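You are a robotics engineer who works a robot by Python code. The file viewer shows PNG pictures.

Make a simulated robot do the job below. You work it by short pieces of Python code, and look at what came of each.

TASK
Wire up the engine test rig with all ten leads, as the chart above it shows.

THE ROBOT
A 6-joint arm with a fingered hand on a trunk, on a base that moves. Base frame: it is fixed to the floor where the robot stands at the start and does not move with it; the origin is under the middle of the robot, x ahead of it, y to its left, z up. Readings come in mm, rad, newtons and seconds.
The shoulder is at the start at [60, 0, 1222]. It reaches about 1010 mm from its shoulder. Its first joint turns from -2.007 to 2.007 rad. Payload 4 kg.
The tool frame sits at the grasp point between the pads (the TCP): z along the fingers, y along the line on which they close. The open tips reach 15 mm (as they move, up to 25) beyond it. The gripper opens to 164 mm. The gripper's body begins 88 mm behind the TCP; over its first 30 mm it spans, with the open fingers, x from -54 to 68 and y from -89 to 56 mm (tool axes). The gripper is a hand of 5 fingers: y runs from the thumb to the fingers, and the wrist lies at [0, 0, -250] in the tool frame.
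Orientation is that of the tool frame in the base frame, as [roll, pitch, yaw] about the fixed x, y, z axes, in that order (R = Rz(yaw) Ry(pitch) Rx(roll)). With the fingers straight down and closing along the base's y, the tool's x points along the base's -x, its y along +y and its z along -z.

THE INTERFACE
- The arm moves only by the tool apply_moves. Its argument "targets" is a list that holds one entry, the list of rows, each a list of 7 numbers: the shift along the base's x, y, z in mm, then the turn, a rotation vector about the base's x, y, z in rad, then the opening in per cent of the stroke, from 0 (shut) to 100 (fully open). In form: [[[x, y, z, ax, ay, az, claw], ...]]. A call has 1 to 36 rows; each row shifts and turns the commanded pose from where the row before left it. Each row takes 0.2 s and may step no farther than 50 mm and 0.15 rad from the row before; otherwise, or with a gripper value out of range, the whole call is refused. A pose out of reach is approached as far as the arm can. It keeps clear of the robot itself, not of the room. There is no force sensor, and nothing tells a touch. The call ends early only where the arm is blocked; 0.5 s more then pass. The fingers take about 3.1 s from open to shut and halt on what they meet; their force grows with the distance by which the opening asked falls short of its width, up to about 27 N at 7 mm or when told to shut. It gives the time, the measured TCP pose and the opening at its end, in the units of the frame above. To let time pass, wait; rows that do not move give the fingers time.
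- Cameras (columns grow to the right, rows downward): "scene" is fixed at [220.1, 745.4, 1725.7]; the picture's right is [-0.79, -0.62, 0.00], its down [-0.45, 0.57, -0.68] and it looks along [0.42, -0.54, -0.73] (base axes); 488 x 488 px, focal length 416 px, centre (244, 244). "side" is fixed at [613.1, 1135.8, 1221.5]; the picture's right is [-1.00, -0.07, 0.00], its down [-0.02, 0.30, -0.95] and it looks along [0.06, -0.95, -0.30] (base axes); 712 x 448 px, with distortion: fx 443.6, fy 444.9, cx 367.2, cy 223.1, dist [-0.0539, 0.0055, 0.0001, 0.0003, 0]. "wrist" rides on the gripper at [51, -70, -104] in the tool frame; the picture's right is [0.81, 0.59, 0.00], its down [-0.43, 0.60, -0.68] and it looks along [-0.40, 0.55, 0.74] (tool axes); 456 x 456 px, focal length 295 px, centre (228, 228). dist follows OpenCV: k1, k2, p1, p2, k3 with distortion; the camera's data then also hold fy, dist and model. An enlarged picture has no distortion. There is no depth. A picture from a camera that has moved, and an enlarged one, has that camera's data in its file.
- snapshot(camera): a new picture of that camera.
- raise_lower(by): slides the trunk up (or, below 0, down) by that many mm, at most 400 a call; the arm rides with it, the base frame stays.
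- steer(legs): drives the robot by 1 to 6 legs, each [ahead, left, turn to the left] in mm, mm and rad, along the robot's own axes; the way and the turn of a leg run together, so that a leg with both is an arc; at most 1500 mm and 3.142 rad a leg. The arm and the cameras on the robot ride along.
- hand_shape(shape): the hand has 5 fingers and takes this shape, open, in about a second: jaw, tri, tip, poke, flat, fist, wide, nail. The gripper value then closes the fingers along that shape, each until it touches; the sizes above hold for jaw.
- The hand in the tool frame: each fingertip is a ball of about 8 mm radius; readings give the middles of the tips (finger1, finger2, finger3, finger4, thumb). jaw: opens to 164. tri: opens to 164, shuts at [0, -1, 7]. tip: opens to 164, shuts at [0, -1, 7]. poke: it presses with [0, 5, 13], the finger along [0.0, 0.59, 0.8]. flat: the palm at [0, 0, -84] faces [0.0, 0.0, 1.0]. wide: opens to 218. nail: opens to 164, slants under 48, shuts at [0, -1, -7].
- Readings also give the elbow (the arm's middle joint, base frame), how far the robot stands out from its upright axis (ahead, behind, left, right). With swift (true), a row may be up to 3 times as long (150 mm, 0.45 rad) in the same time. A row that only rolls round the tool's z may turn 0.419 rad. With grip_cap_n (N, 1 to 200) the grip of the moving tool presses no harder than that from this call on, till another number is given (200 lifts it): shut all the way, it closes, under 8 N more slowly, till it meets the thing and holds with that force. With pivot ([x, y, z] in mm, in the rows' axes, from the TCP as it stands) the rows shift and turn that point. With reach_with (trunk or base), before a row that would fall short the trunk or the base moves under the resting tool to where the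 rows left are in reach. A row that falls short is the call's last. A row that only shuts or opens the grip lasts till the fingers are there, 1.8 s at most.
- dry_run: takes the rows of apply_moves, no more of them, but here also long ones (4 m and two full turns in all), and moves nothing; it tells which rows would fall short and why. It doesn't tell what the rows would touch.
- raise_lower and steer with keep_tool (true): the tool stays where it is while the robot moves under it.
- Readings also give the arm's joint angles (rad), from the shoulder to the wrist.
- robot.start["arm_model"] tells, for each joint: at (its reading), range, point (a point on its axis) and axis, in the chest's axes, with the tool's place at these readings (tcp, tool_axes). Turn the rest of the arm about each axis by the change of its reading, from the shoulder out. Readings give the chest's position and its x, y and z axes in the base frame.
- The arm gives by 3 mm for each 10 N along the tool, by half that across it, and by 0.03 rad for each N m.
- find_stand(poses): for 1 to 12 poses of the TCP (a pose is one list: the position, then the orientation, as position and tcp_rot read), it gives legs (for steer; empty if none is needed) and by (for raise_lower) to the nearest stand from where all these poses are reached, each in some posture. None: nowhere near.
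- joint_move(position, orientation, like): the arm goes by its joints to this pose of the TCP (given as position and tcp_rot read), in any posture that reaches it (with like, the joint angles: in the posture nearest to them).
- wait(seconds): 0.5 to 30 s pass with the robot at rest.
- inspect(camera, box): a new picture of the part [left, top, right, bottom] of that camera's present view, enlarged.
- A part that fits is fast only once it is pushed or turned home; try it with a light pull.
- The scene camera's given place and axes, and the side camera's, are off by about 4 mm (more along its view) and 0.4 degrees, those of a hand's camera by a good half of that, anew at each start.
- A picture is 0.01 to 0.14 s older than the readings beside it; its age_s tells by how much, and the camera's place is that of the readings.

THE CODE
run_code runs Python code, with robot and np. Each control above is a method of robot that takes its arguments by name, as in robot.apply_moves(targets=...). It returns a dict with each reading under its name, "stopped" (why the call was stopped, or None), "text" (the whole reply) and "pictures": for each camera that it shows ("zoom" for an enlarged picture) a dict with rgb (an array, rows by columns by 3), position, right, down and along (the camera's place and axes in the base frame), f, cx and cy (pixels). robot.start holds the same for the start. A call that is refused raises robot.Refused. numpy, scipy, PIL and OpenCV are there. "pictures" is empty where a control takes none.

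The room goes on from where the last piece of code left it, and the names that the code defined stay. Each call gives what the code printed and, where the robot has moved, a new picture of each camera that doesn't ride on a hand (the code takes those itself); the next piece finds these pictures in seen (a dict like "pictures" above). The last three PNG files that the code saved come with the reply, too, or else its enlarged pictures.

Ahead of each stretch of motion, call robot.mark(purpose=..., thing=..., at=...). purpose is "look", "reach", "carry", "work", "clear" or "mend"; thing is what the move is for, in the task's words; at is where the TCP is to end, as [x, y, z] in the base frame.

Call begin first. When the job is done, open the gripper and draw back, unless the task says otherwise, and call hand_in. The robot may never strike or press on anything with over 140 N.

Request:
begin()

```text
The code runs in /workdir/runs/start0.
t: 0.0
position: [446.8, -263.1, 1145.6]
tcp_rot: [3.141, -0.001, -3.142]
gripper_width: 163.9
shape: jaw
fingertips: [[84.2, -27.5, 7.3], [53.2, 73.2, 7.2], [-53.4, 72.9, 7.2], [-85.3, -28.4, 7.2], [0.2, -89.6, 6.9]]
joint angles: [0.599, 0.168, 0.0, 1.923, 0.0, 1.052, -2.169]
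elbow: [139.5, -54.8, 1562.5]
trunk travel left (down, up): [-750.0, 240.0]
robot x, y, heading: [1.5, 3.3, -0.004]
stands out: [544.0, 308.0, 308.0, 362.0]
chest position: [1.0, -0.5, 1222.0]
chest axes: [[1.0, 0.0, -0.0009], [0.0, 1.0, 0.0], [0.0009, 0.0, 1.0]]
at 0 s; pictures: scene, side
```

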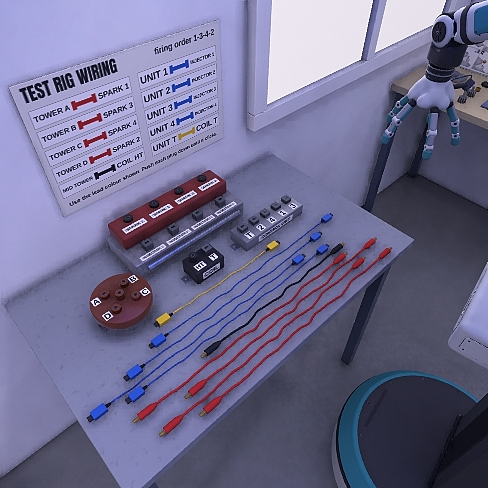

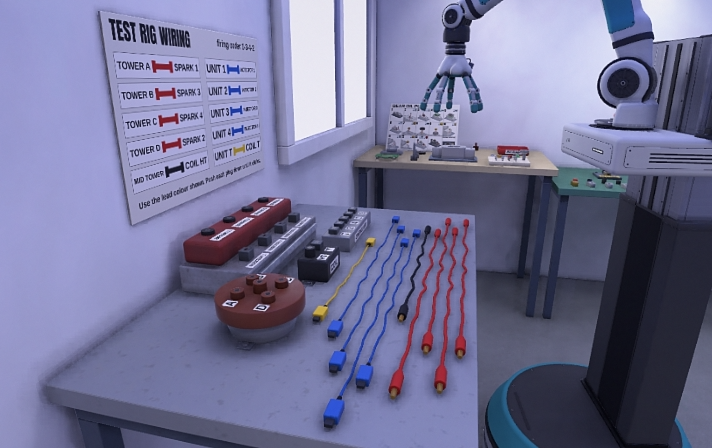

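```python
import numpy as np, cv2, json
from PIL import Image
print({k:v for k,v in robot.start.items() if k not in('pictures',)})
def save(p,name):
    Image.fromarray(p['rgb']).save(name)
r=robot.inspect(camera='scene',box=[0,10,230,230]); p=r['pictures']['zoom']; save(p,'a.png'); print({k:v for k,v in p.items() if k!='rgb'}, p['rgb'].shape)
r=robot.inspect(camera='scene',box=[80,160,310,390]); save(r['pictures']['zoom'],'b.png')
r=robot.inspect(camera='side',box=[170,180,490,448]); save(r['pictures']['zoom'],'c.png')
```

```text
{'stopped': None, 'text': 't: 0.0\nposition: [446.8, -263.1, 1145.6]\ntcp_rot: [3.141, -0.001, -3.142]\ngripper_width: 163.9\nshape: jaw\nfingertips: [[84.2, -27.5, 7.3], [53.2, 73.2, 7.2], [-53.4, 72.9, 7.2], [-85.3, -28.4, 7.2], [0.2, -89.6, 6.9]]\njoint angles: [0.599, 0.168, 0.0, 1.923, 0.0, 1.052, -2.169]\nelbow: [139.5, -54.8, 1562.5]\ntrunk travel left (down, up): [-750.0, 240.0]\nrobot x, y, heading: [1.5, 3.3, -0.004]\nstands out: [544.0, 308.0, 308.0, 362.0]\nchest position: [1.0, -0.5, 1222.0]\nchest axes: [[1.0, 0.0, -0.0009], [0.0, 1.0, 0.0], [0.0009, 0.0, 1.0]]', 't': 0.0, 'position': [446.8, -263.1, 1145.6], 'tcp_rot': [3.141, -0.001, -3.142], 'gripper_width': 163.9, 'shape': 'jaw', 'fingertips': [[84.2, -27.5, 7.3], [53.2, 73.2, 7.2], [-53.4, 72.9, 7.2], [-85.3, -28.4, 7.2], [0.2, -89.6, 6.9]], 'joint angles': [0.599, 0.168, 0.0, 1.923, 0.0, 1.052, -2.169], 'elbow': [139.5, -54.8, 1562.5], 'trunk travel left (down, up)': [-750.0, 240.0], 'robot x, y, heading': [1.5, 3.3, -0.004], 'stands out': [544.0, 308.0, 308.0, 362.0], 'chest position': [1.0, -0.5, 1222.0], 'chest axes': [[1.0, 0.0, -0.0009], [0.0, 1.0, 0.0], [0.0009, 0.0, 1.0]], 'arm_model': {'at': [0.59865, 0.16668, 0.0, 1.92283, -0.00017, 1.05208, -2.16944], 'range': [[-1.95477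, 1.95477], [-0.31416, 2.70526], [0.0, 0.0], [0.03491, 2.56563], [-2.86234, 2.86234], [-1.41372, 1.41372], [-3.00197, 3.00197]], 'point': [[59.0, 0.0, -99.6], [58.9, 0.0, 0.4], [73.4, -9.9, 104.8], [138.7, -54.7, 341.9], [247.5, -128.9, 311.6], [444.8, -263.4, 175.5], [444.9, -263.4, 105.5]], 'axis': [[0.0009, 0.0, -1.0], [0.5636, 0.8261, 0.0005], [0.0, 0.0, 0.0], [0.5636, 0.8261, 0.0005], [0.7178, -0.4894, -0.4952], [0.5635, 0.8261, 0.0004], [0.0008, -0.0001, -1.0]], 'slides': [False, False, False, False, False, False, False], 'tcp': [445.0, -263.4, -74.5], 'tool_axes': [[-1.0, 0.0, -0.0008], [0.0, 1.0, -0.0001], [0.0008, -0.0001, -1.0]]}}
{'position': array([ 220.1,  745.4, 1725.7]), 'right': array([-0.785 , -0.6195,  0.    ]), 'down': array([-0.4528,  0.5738, -0.6825]), 'along': array([ 0.4228, -0.5357, -0.7309]), 'f': 882.8, 'cx': 517.7, 'cy': 507.1, 'age_s': 0.042} (488, 488, 3)
at 0 s; pictures: a.png, b.png, c.png
```

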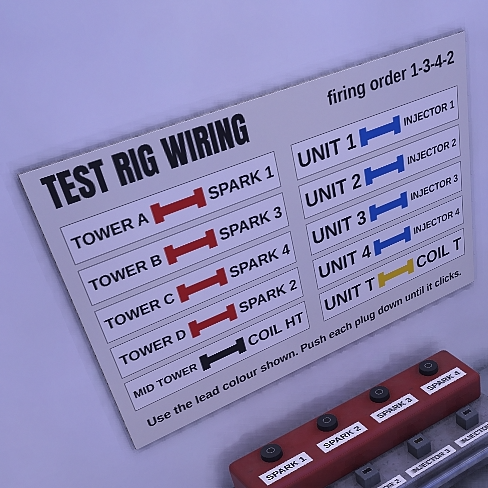

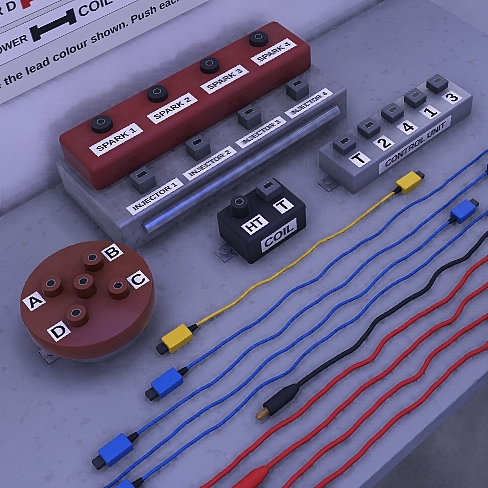

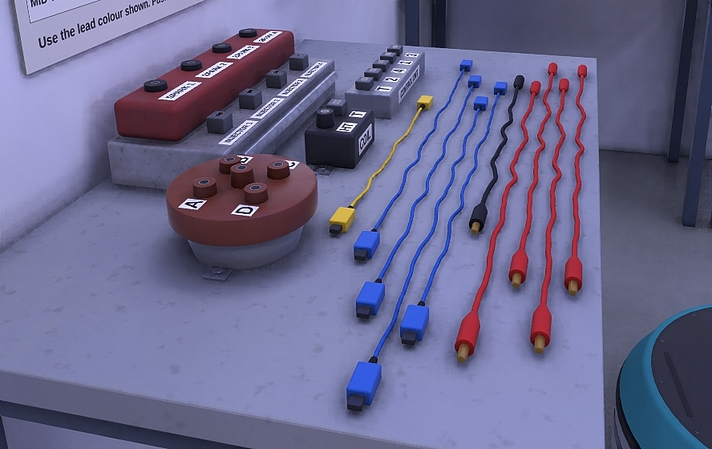

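```python
Z={}
def zoom(cam,box,name,up=2):
    r=robot.inspect(camera=cam,box=box); p=r['pictures']['zoom']; Z[name]=p
    im=Image.fromarray(p['rgb']); im=im.resize((im.width*up,im.height*up),Image.LANCZOS); im.save(name+'.png'); return p
zoom('scene',[80,260,180,360],'s_dist')
zoom('scene',[170,200,270,300],'s_coil')
zoom('scene',[225,180,325,280],'s_unit')
```

```text
at 0 s; pictures: s_dist.png, s_coil.png, s_unit.png
```

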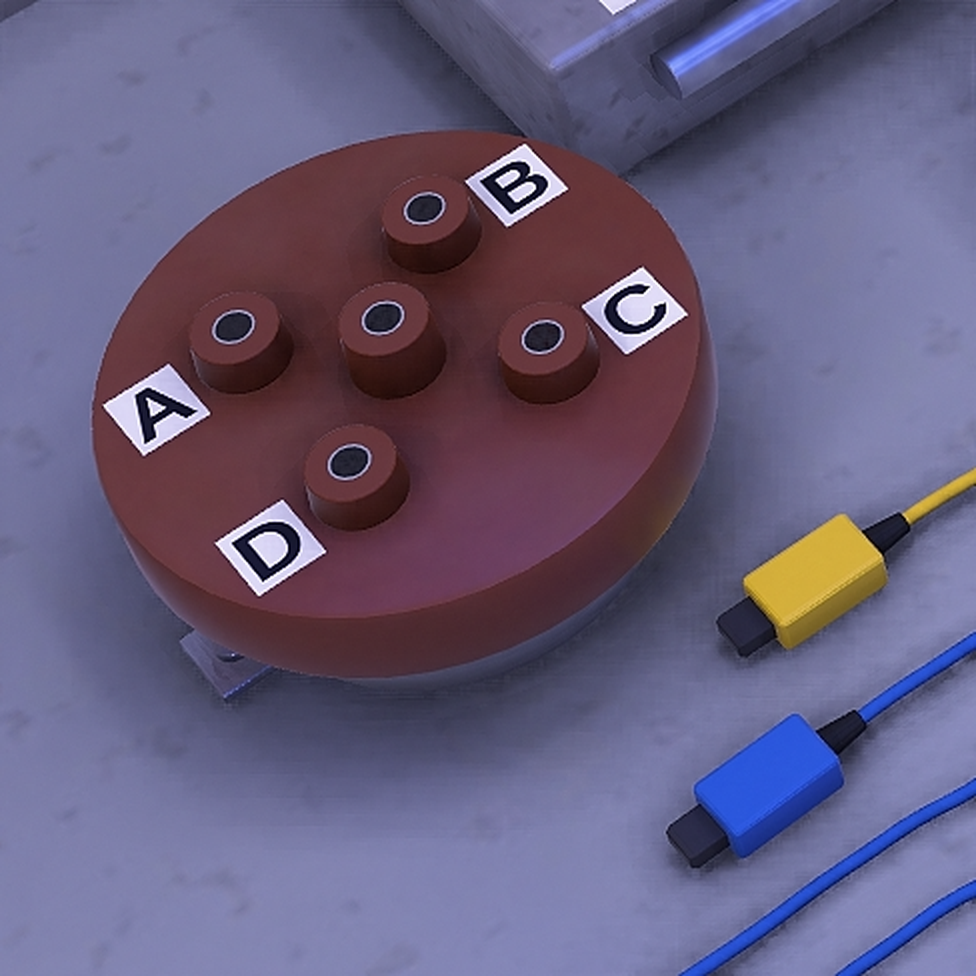

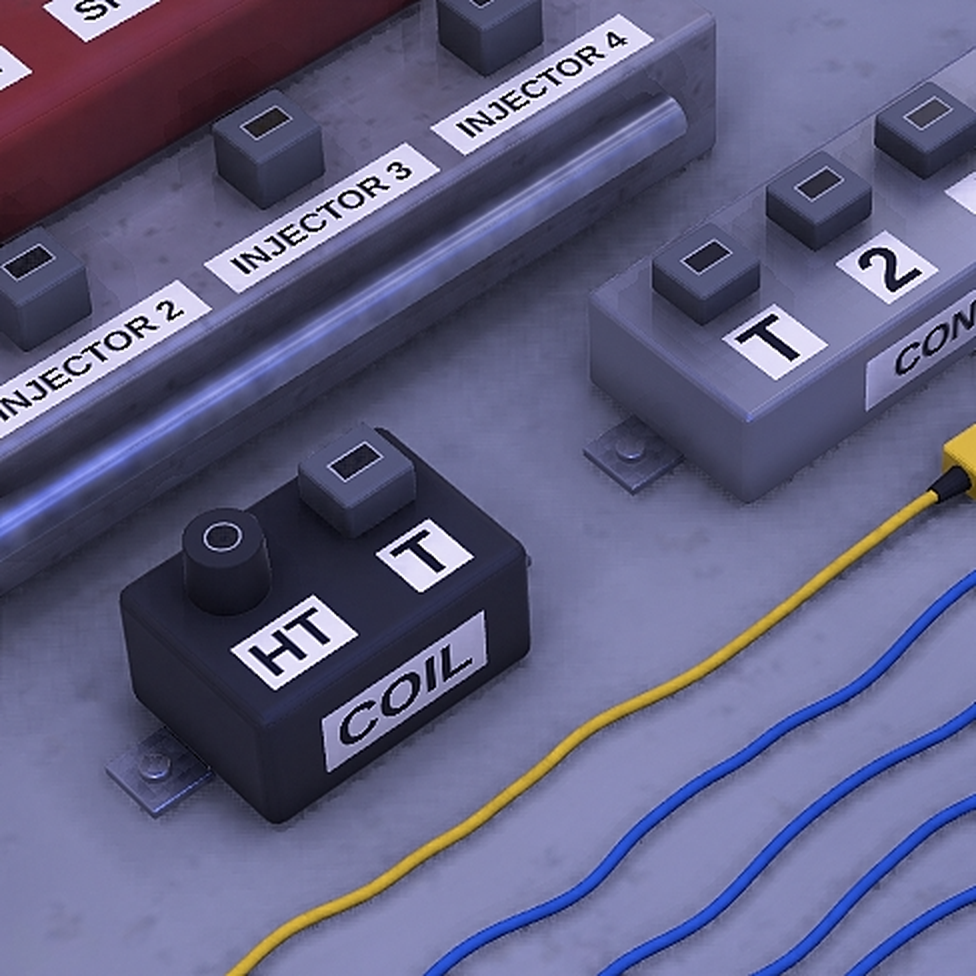

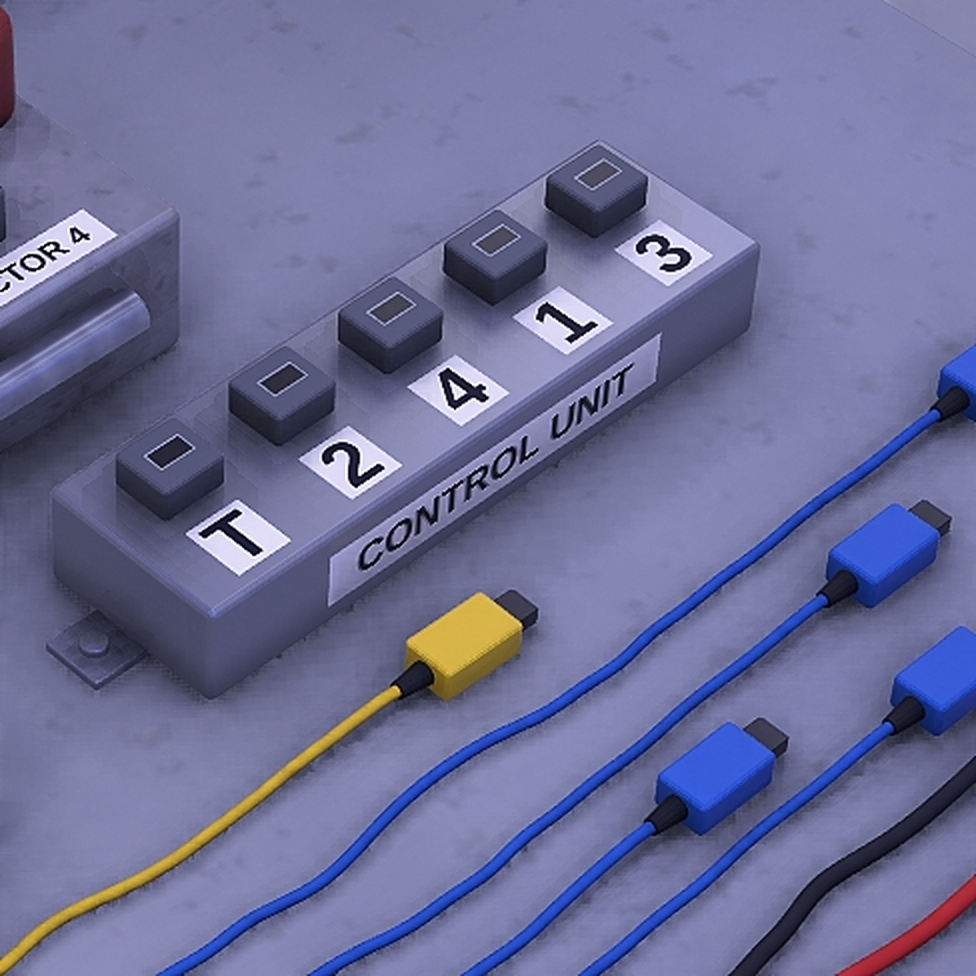

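```python
zoom('scene',[110,165,240,295],'s_eng')
zoom('scene',[80,335,230,445],'s_left')
zoom('scene',[285,200,400,280],'s_right')
```

```text
at 0 s; pictures: s_eng.png, s_left.png, s_right.png
```

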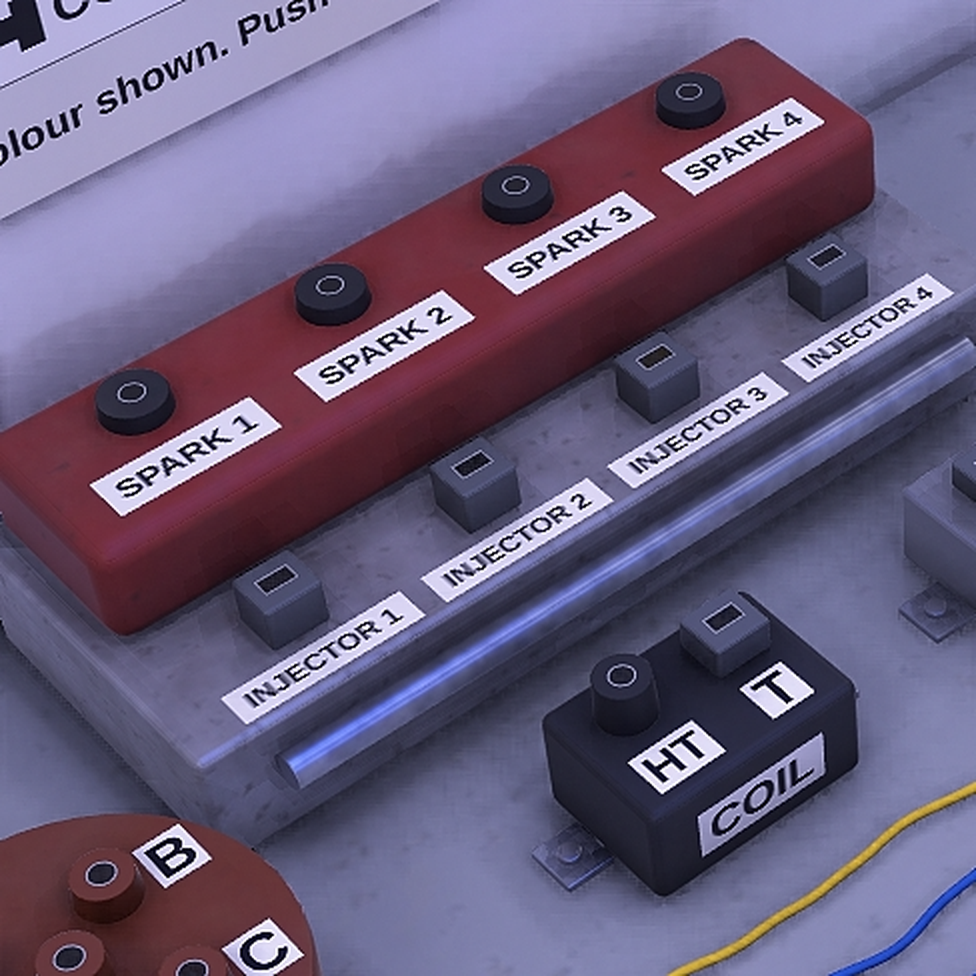

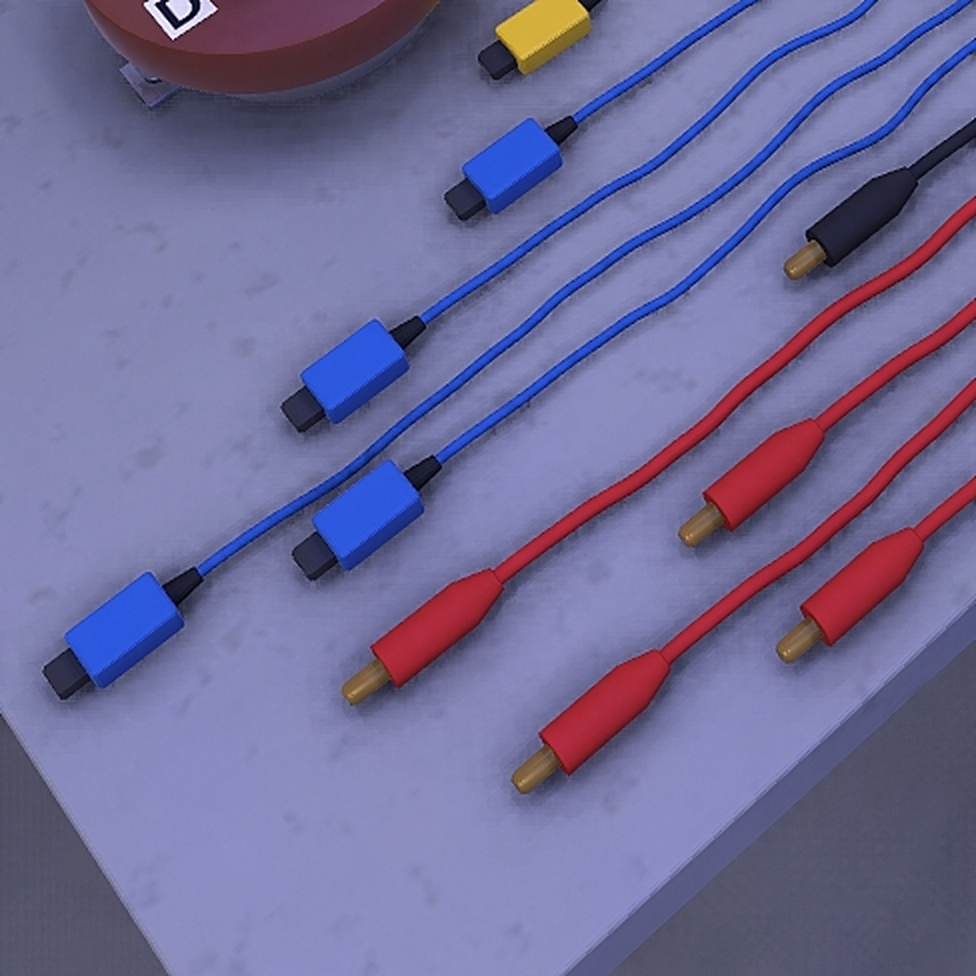

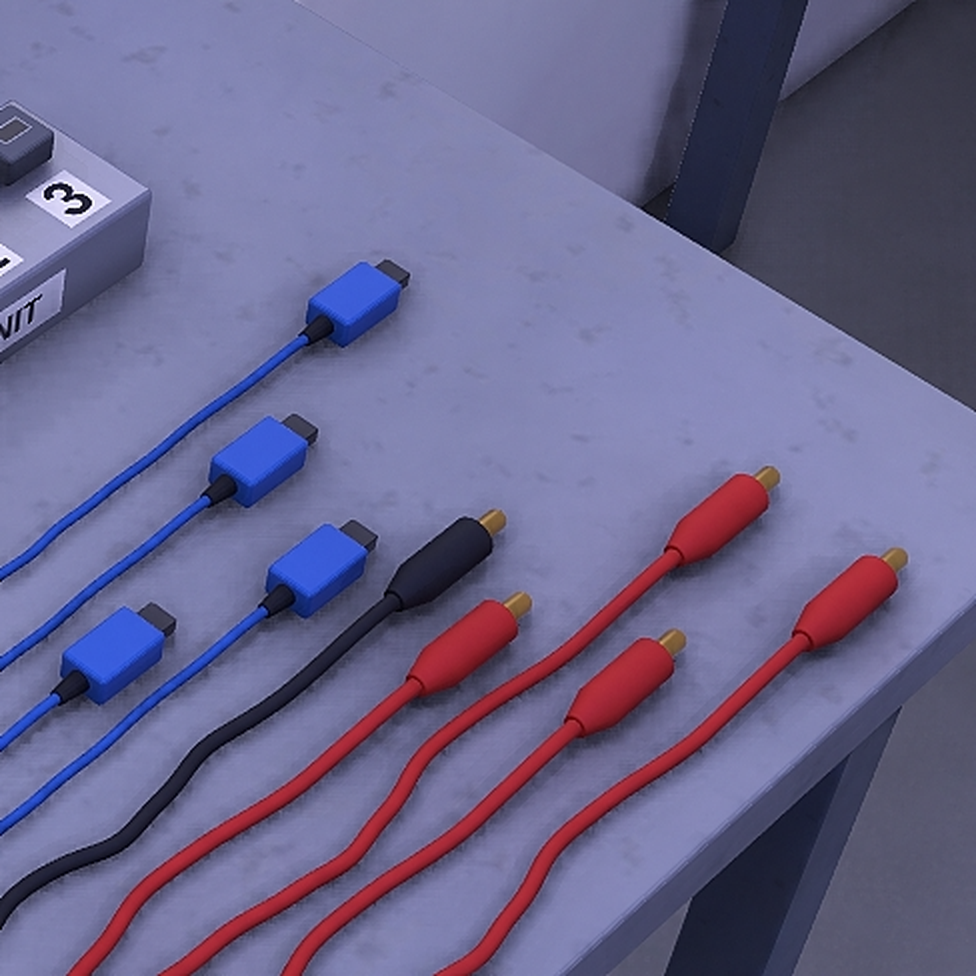

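```python
zoom('side',[200,255,360,355],'d_dist')
zoom('side',[180,185,340,285],'d_eng')
zoom('side',[295,195,415,270],'d_unit')
```

```text
at 0 s; pictures: d_dist.png, d_eng.png, d_unit.png
```

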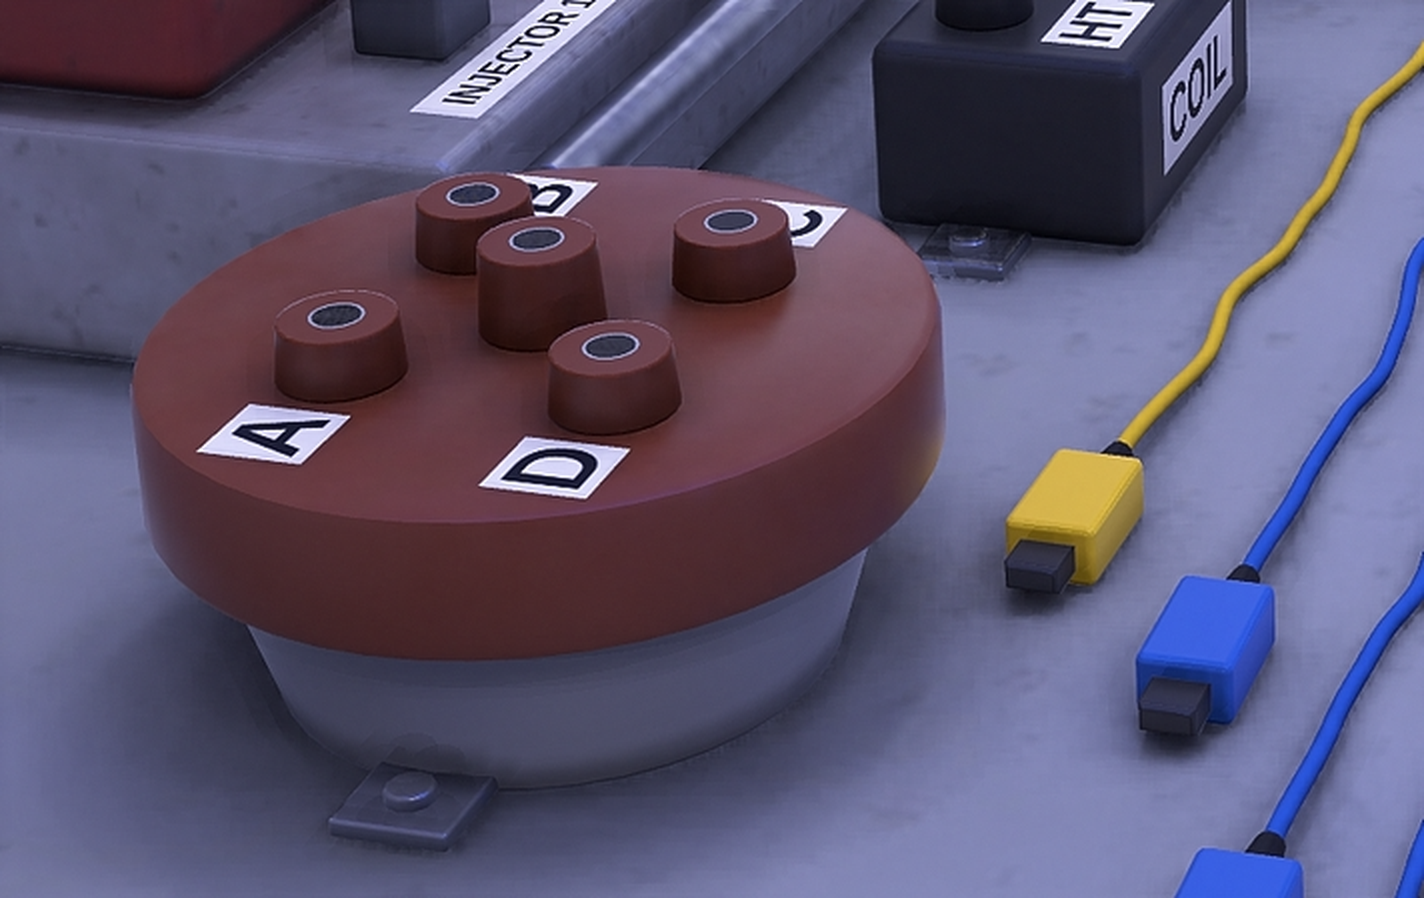

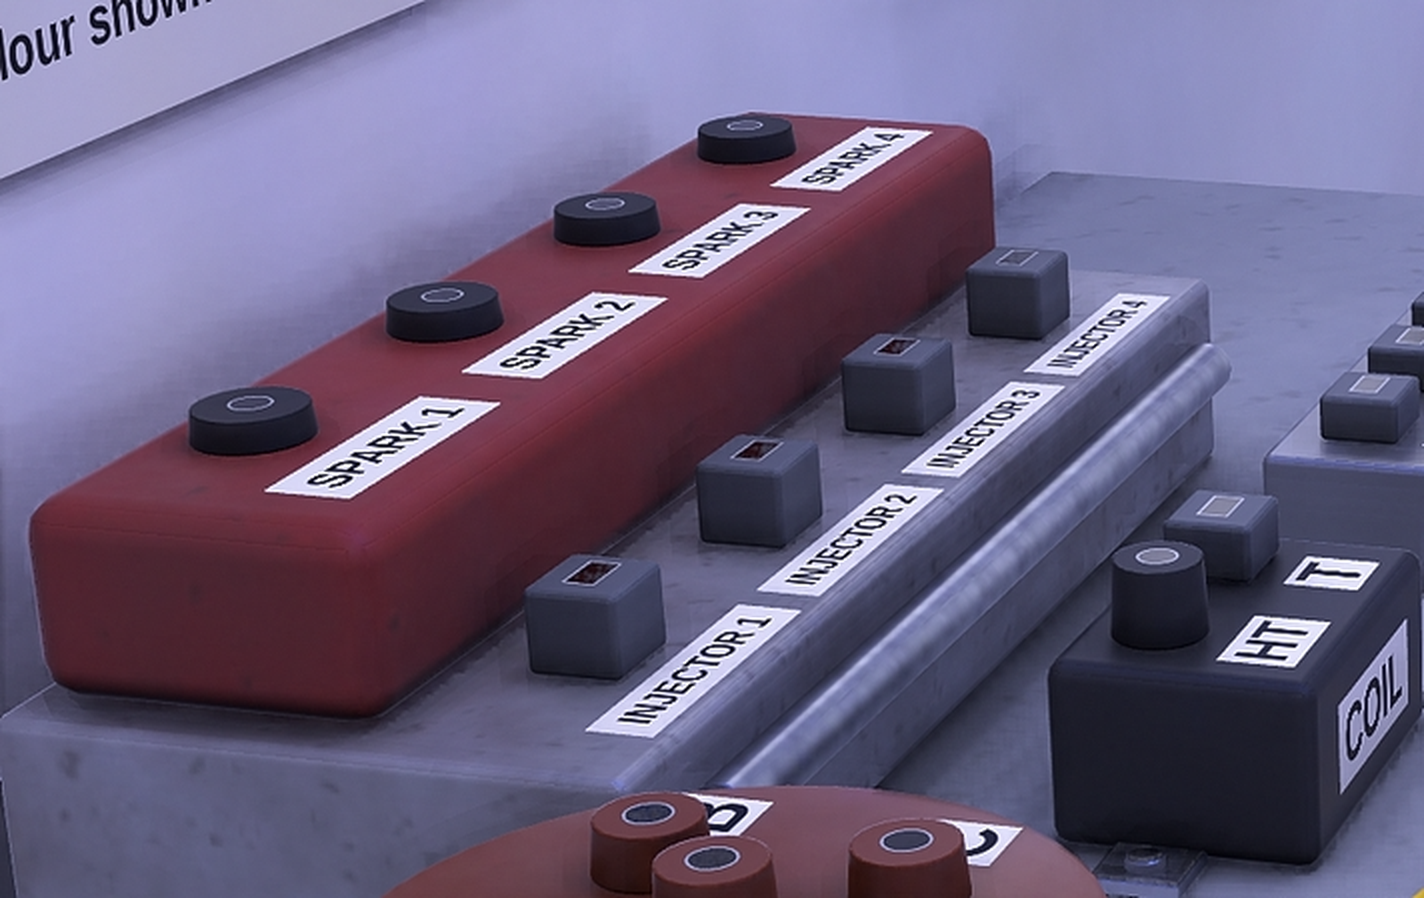

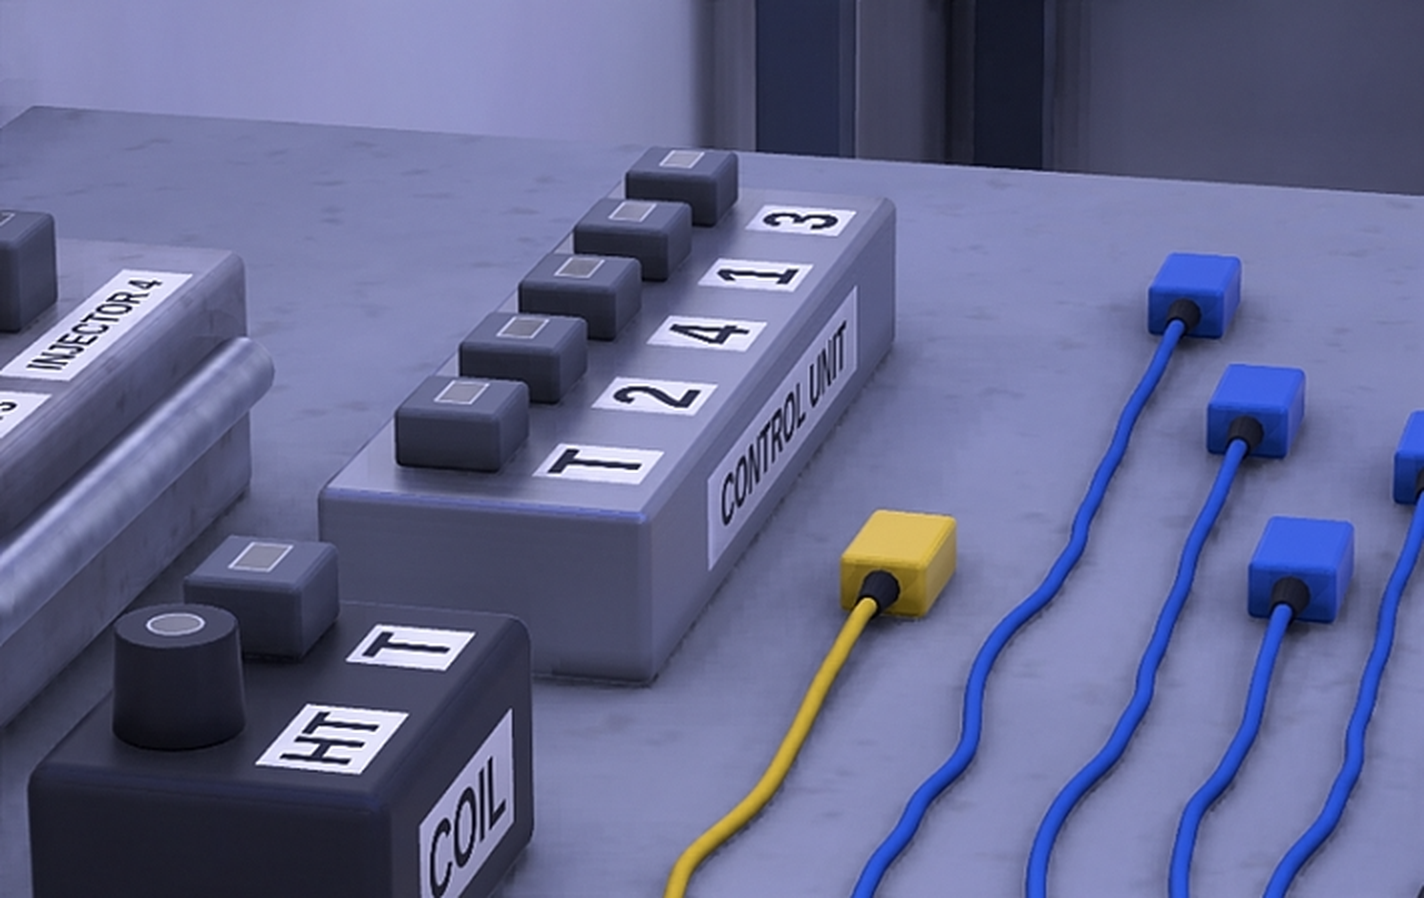

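```python
zoom('side',[295,295,495,440],'d_left')
zoom('side',[360,200,480,275],'d_right')
r=robot.snapshot(camera='wrist'); W0=r['pictures']['wrist']; Image.fromarray(W0['rgb']).resize((912,912),Image.LANCZOS).save('w0.png'); print({k:v for k,v in W0.items() if k!='rgb'})
```

```text
{'position': array([ 394.8, -333.4, 1248.9]), 'right': array([-0.8083,  0.5888,  0.0009]), 'down': array([0.4338, 0.5943, 0.6773]), 'along': array([ 0.3982,  0.5478, -0.7357]), 'f': 295.3, 'cx': 228.0, 'cy': 228.0, 'age_s': 0.039}
at 0 s; pictures: d_left.png, d_right.png, w0.png
```

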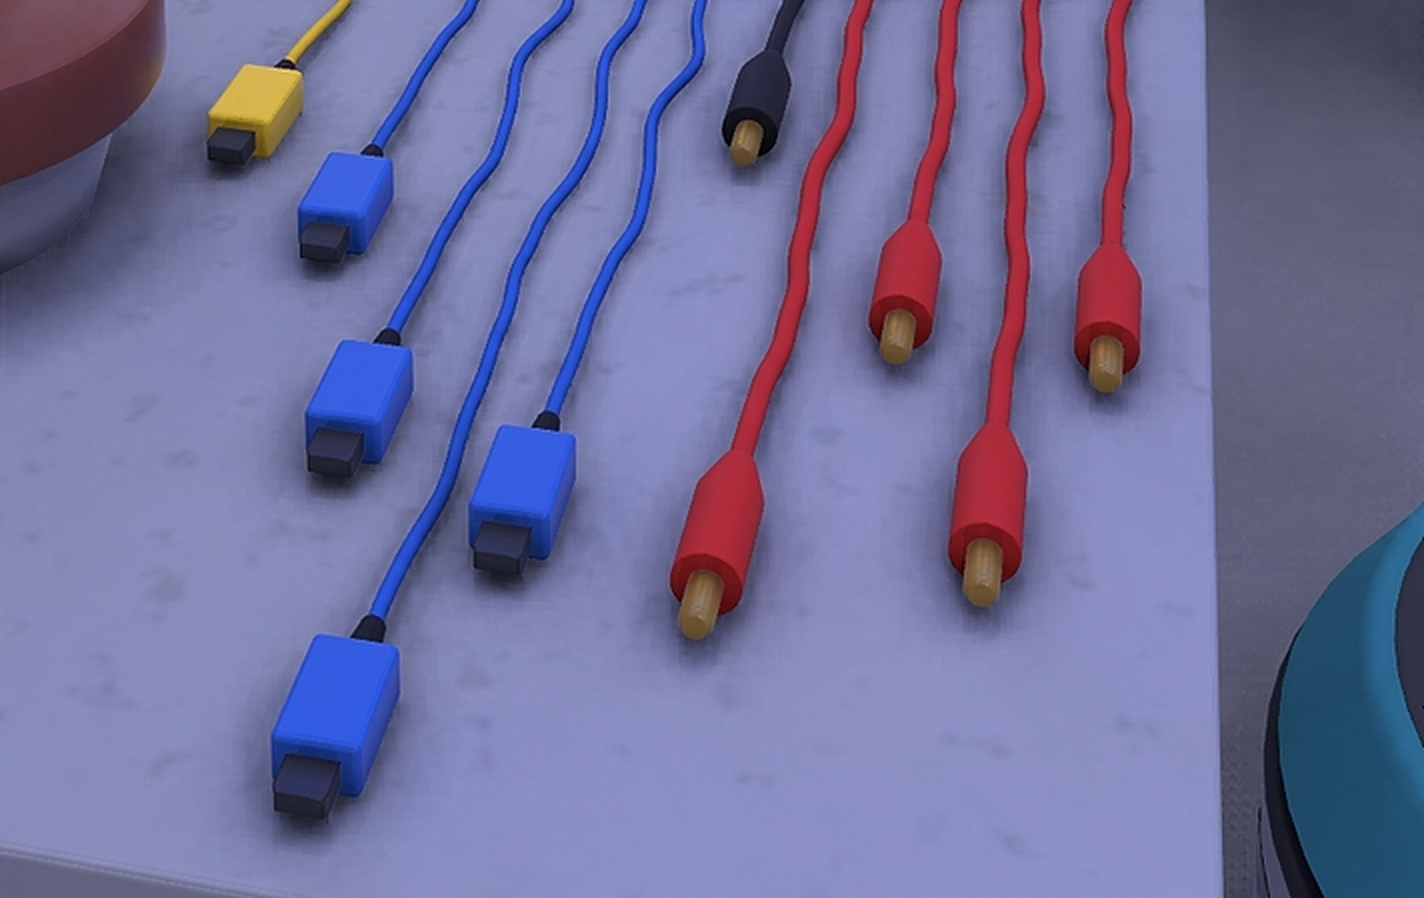

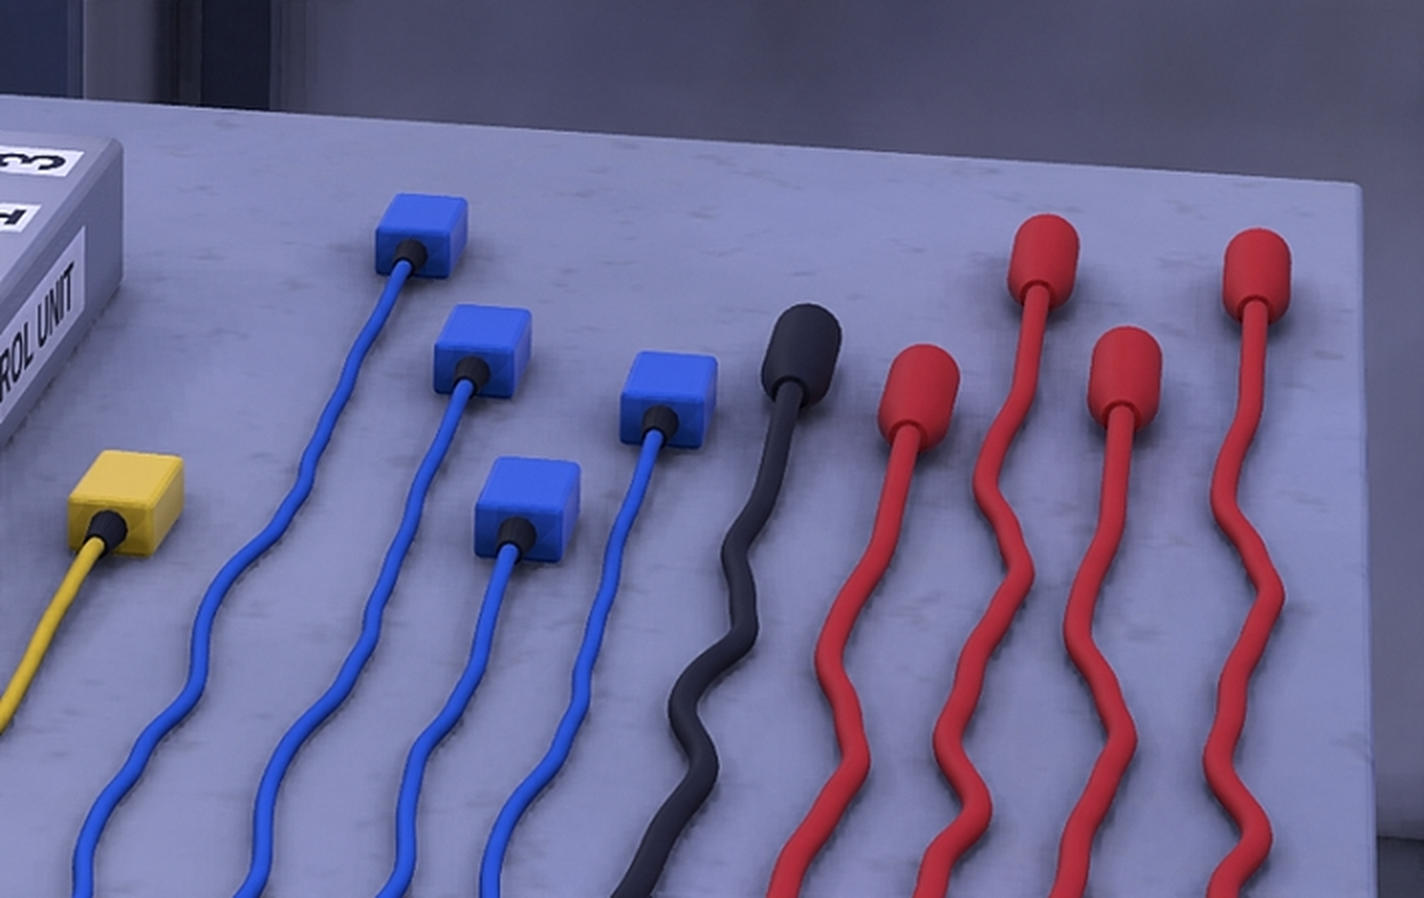

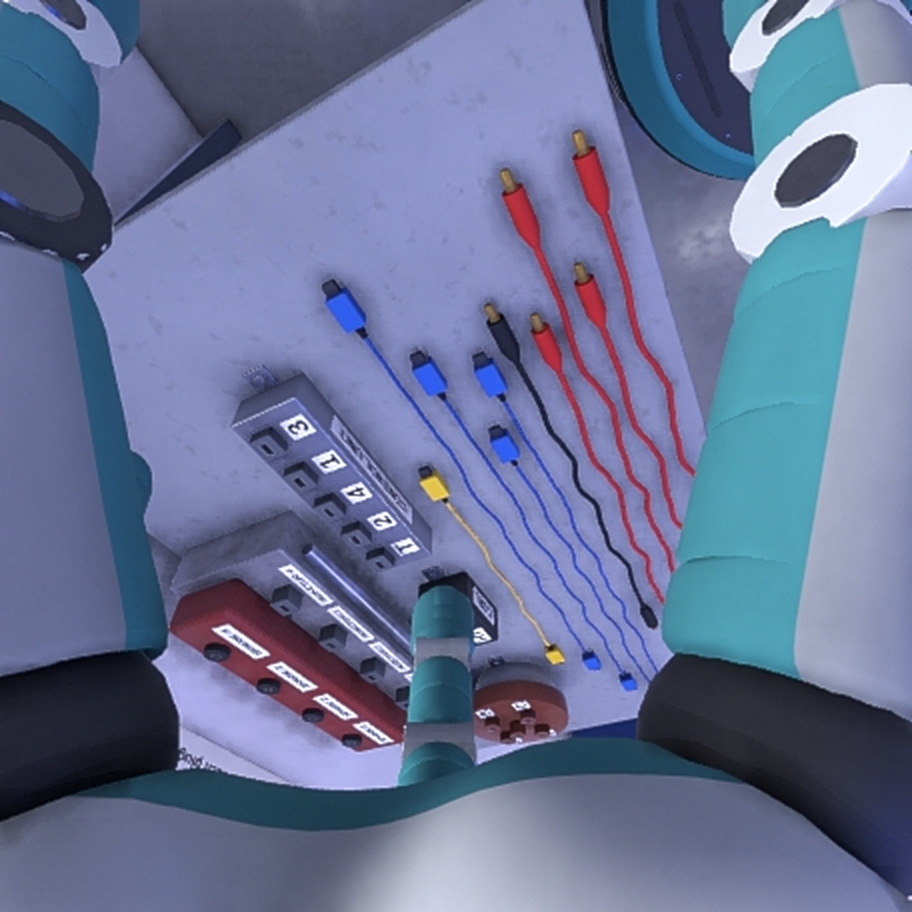

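```python
from scipy.spatial.transform import Rotation as Rot
def ray(p,u,v,up=2):
    d=p['along']+p['right']*(u/up-p['cx'])/p['f']+p['down']*(v/up-p['cy'])/p['f']
    return np.array(p['position'],float), d/np.linalg.norm(d)
def proj(p,X,up=2):
    X=np.asarray(X,float)-p['position']; z=X@p['along']
    return np.stack([(X@p['right']/z*p['f']+p['cx'])*up,(X@p['down']/z*p['f']+p['cy'])*up],-1)
def tri(rays):
    A=np.zeros((3,3));b=np.zeros(3)
    for o,d in rays:
        M=np.eye(3)-np.outer(d,d);A+=M;b+=M@o
    X=np.linalg.solve(A,b)
    return X,[round(float(np.linalg.norm(np.cross(X-o,d))),1) for o,d in rays]
def onz(p,u,v,z,up=2):
    o,d=ray(p,u,v,up); return o+d*(z-o[2])/d[2]
obs={
'A':[('s_dist',233,327),('d_dist',336,316)],
'B':[('s_dist',425,209),('d_dist',473,194)],
'C':[('s_dist',542,337),('d_dist',732,221)],
'D':[('s_dist',349,462),('d_dist',611,347)],
'M':[('s_dist',382,317),('d_dist',537,239)],
'S1':[('s_eng',130,392),('d_eng',251,403)],
'S2':[('s_eng',329,285),('d_eng',442,295)],
'S3':[('s_eng',514,185),('d_eng',605,204)],
'S4':[('s_eng',689,92),('d_eng',745,126)],
'I1':[('s_eng',276,579),('d_eng',592,573)],
'I2':[('s_eng',473,464),('d_eng',757,450)],
'I3':[('s_eng',655,357),('d_eng',897,347)],
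'I4':[('s_eng',826,256),('d_eng',1016,258)],
'HT':[('s_coil',221,537),('d_unit',175,624)],
'CT':[('s_coil',355,462),('d_unit',261,556)],
'UT':[('s_unit',169,453),('d_unit',463,392)],
'U2':[('s_unit',282,379),('d_unit',523,327)],
'U4':[('s_unit',391,308),('d_unit',579,267)],
'U1':[('s_unit',495,240),('d_unit',632,211)],
'U3':[('s_unit',597,175),('d_unit',682,159)],
}
np.set_printoptions(precision=1,suppress=True,linewidth=150)
S={}
for k,o in obs.items():
    X,e=tri([ray(Z[n],u,v) for n,u,v in o]); S[k]=X; print(k,X,e)
zoom('wrist',[140,50,320,230],'w_right')
zoom('wrist',[100,170,260,330],'w_unit')
zoom('wrist',[80,240,300,400],'w_eng')
```

```text
A [876.6 477.6 886.2] [1.5, 1.5]
B [867.5 422.2 886.6] [1.6, 1.6]
C [811.9 431.1 886.6] [1.3, 1.3]
D [820.9 486.2 886.1] [1.3, 1.3]
M [844.3 454.2 892.5] [1.3, 1.3]
S1 [1007.   279.2  923.8] [1.6, 1.6]
S2 [993.  191.3 924. ] [1.8, 1.8]
S3 [978.9 103.8 924.3] [1.8, 1.8]
S4 [964.8  15.7 924.1] [2.1, 2.1]
I1 [923.  291.6 887.3] [1.6, 1.6]
I2 [908.8 203.6 887.6] [1.8, 1.8]
I3 [894.7 116.4 888. ] [1.7, 1.7]
I4 [881.   28.4 888.2] [1.8, 1.8]
HT [798.  240.9 875.7] [1.5, 1.5]
CT [790.4 193.9 871.9] [1.6, 1.6]
UT [770.4  57.7 860.7] [1.6, 1.6]
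U2 [763.3  10.6 860.7] [1.7, 1.7]
U4 [756.1 -36.5 860.7] [1.7, 1.7]
U1 [748.6 -82.6 861.1] [1.6, 1.6]
U3 [ 741.  -129.   861.2] [1.7, 1.7]
at 0 s; pictures: w_right.png, w_unit.png, w_eng.png
```

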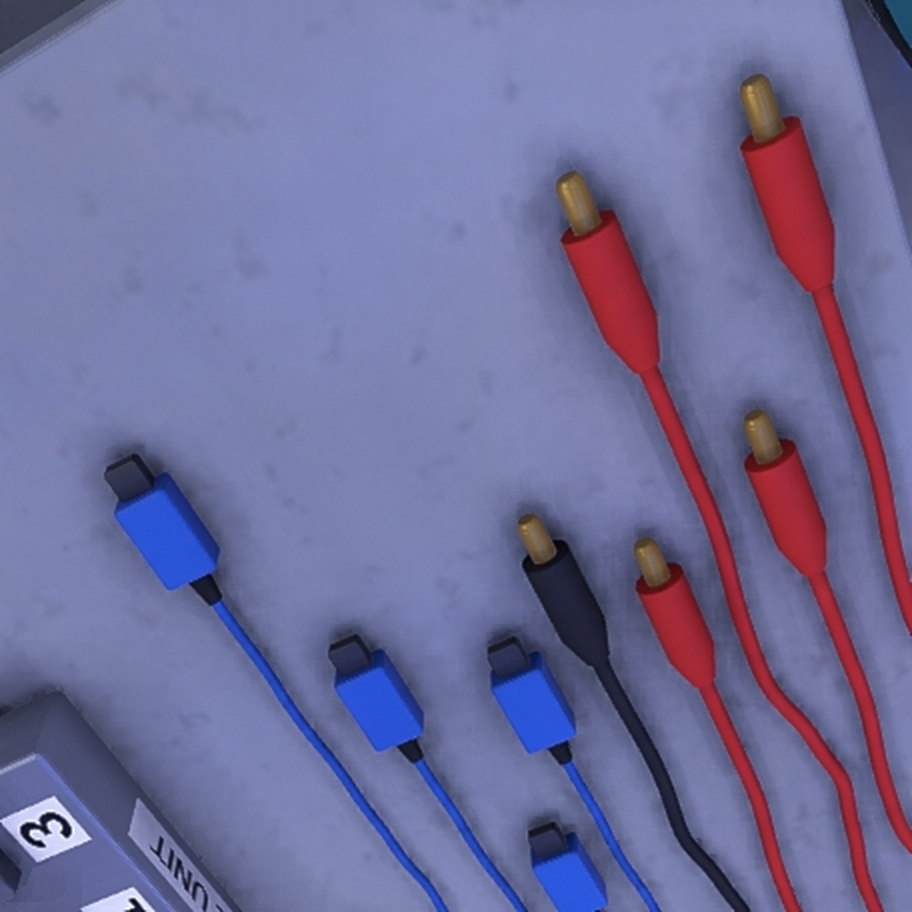

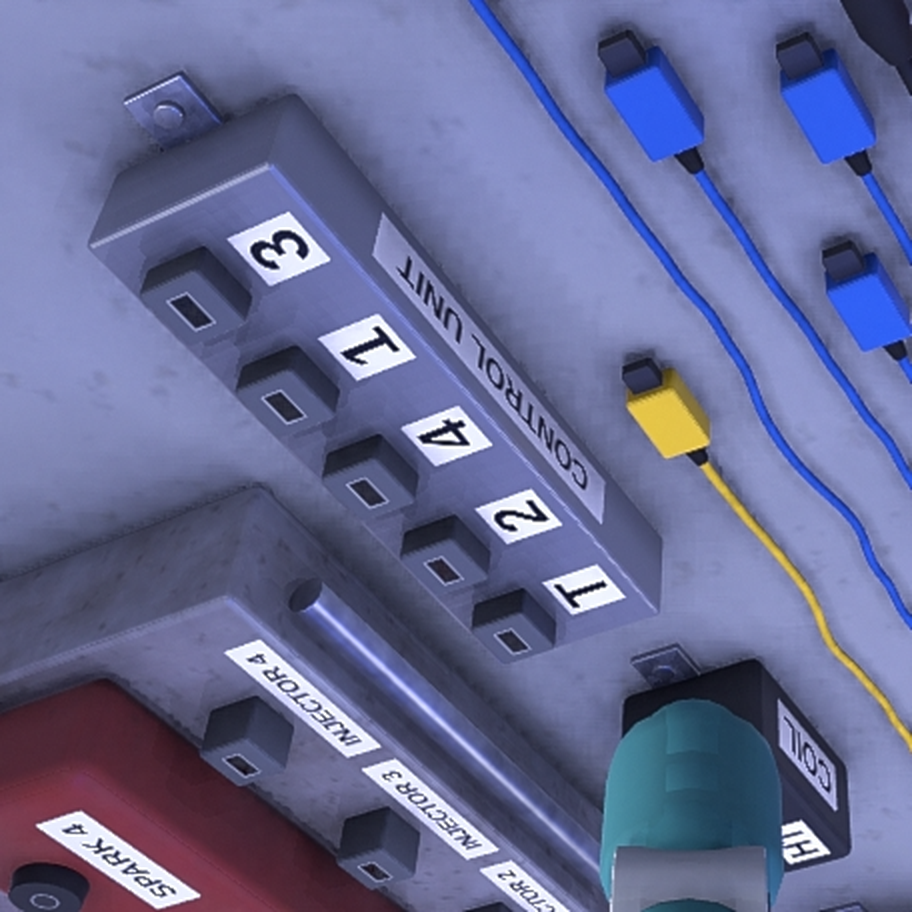

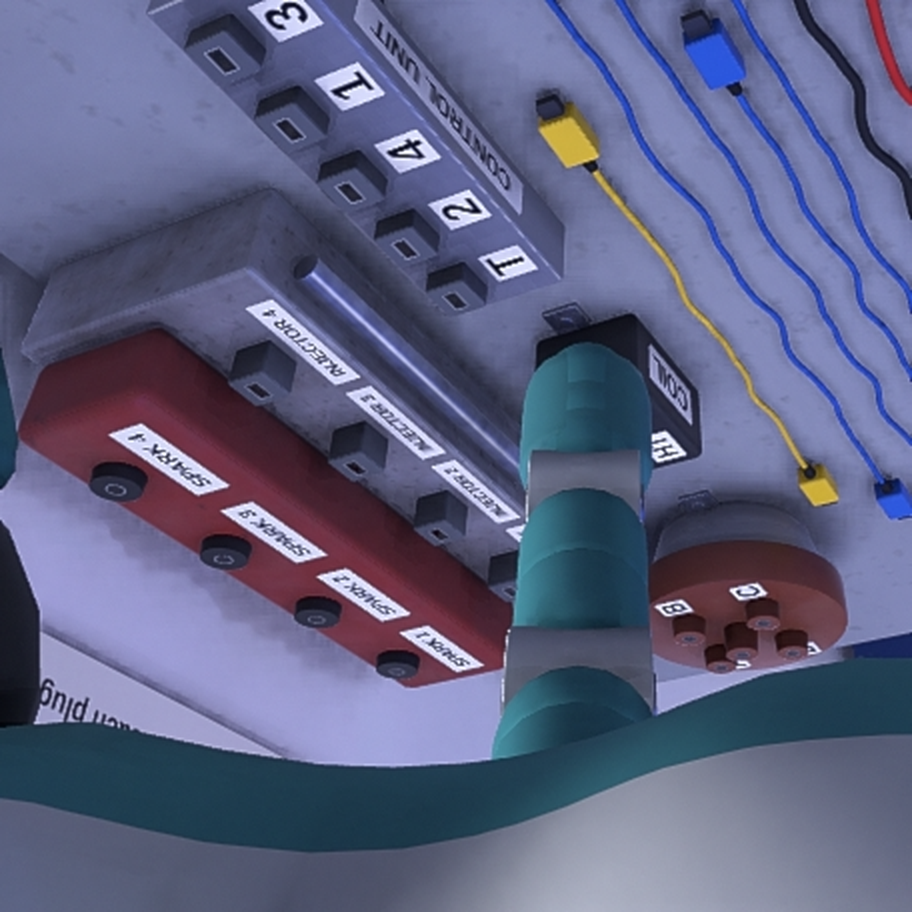

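```python
zoom('side',[390,0,520,125],'d_hand')
zoom('scene',[370,20,488,170],'s_hand')
print(Z['d_hand']['f'],Z['d_hand']['rgb'].shape)
for k,v in robot.start['pictures'].items(): print(k,{a:b for a,b in v.items() if a!='rgb'})
```

```text
1546.1 (449, 712, 3)
scene {'position': array([ 220.1,  745.4, 1725.7]), 'right': array([-0.8, -0.6,  0. ]), 'down': array([-0.5,  0.6, -0.7]), 'along': array([ 0.4, -0.5, -0.7]), 'f': 416.1, 'cx': 244.0, 'cy': 244.0, 'age_s': 0.042}
wrist {'position': array([ 394.8, -333.4, 1248.9]), 'right': array([-0.8,  0.6,  0. ]), 'down': array([0.4, 0.6, 0.7]), 'along': array([ 0.4,  0.5, -0.7]), 'f': 295.3, 'cx': 228.0, 'cy': 228.0, 'age_s': 0.039}
side {'position': array([ 613.1, 1135.8, 1221.5]), 'right': array([-1. , -0.1,  0. ]), 'down': array([-0. ,  0.3, -1. ]), 'along': array([ 0.1, -1. , -0.3]), 'f': 443.6, 'cx': 367.2, 'cy': 223.1, 'fy': 444.9, 'dist': array([-0.1,  0. ,  0. ,  0. ,  0. ]), 'model': 'radial', 'age_s': 0.028}
at 0 s; pictures: d_hand.png, s_hand.png
```

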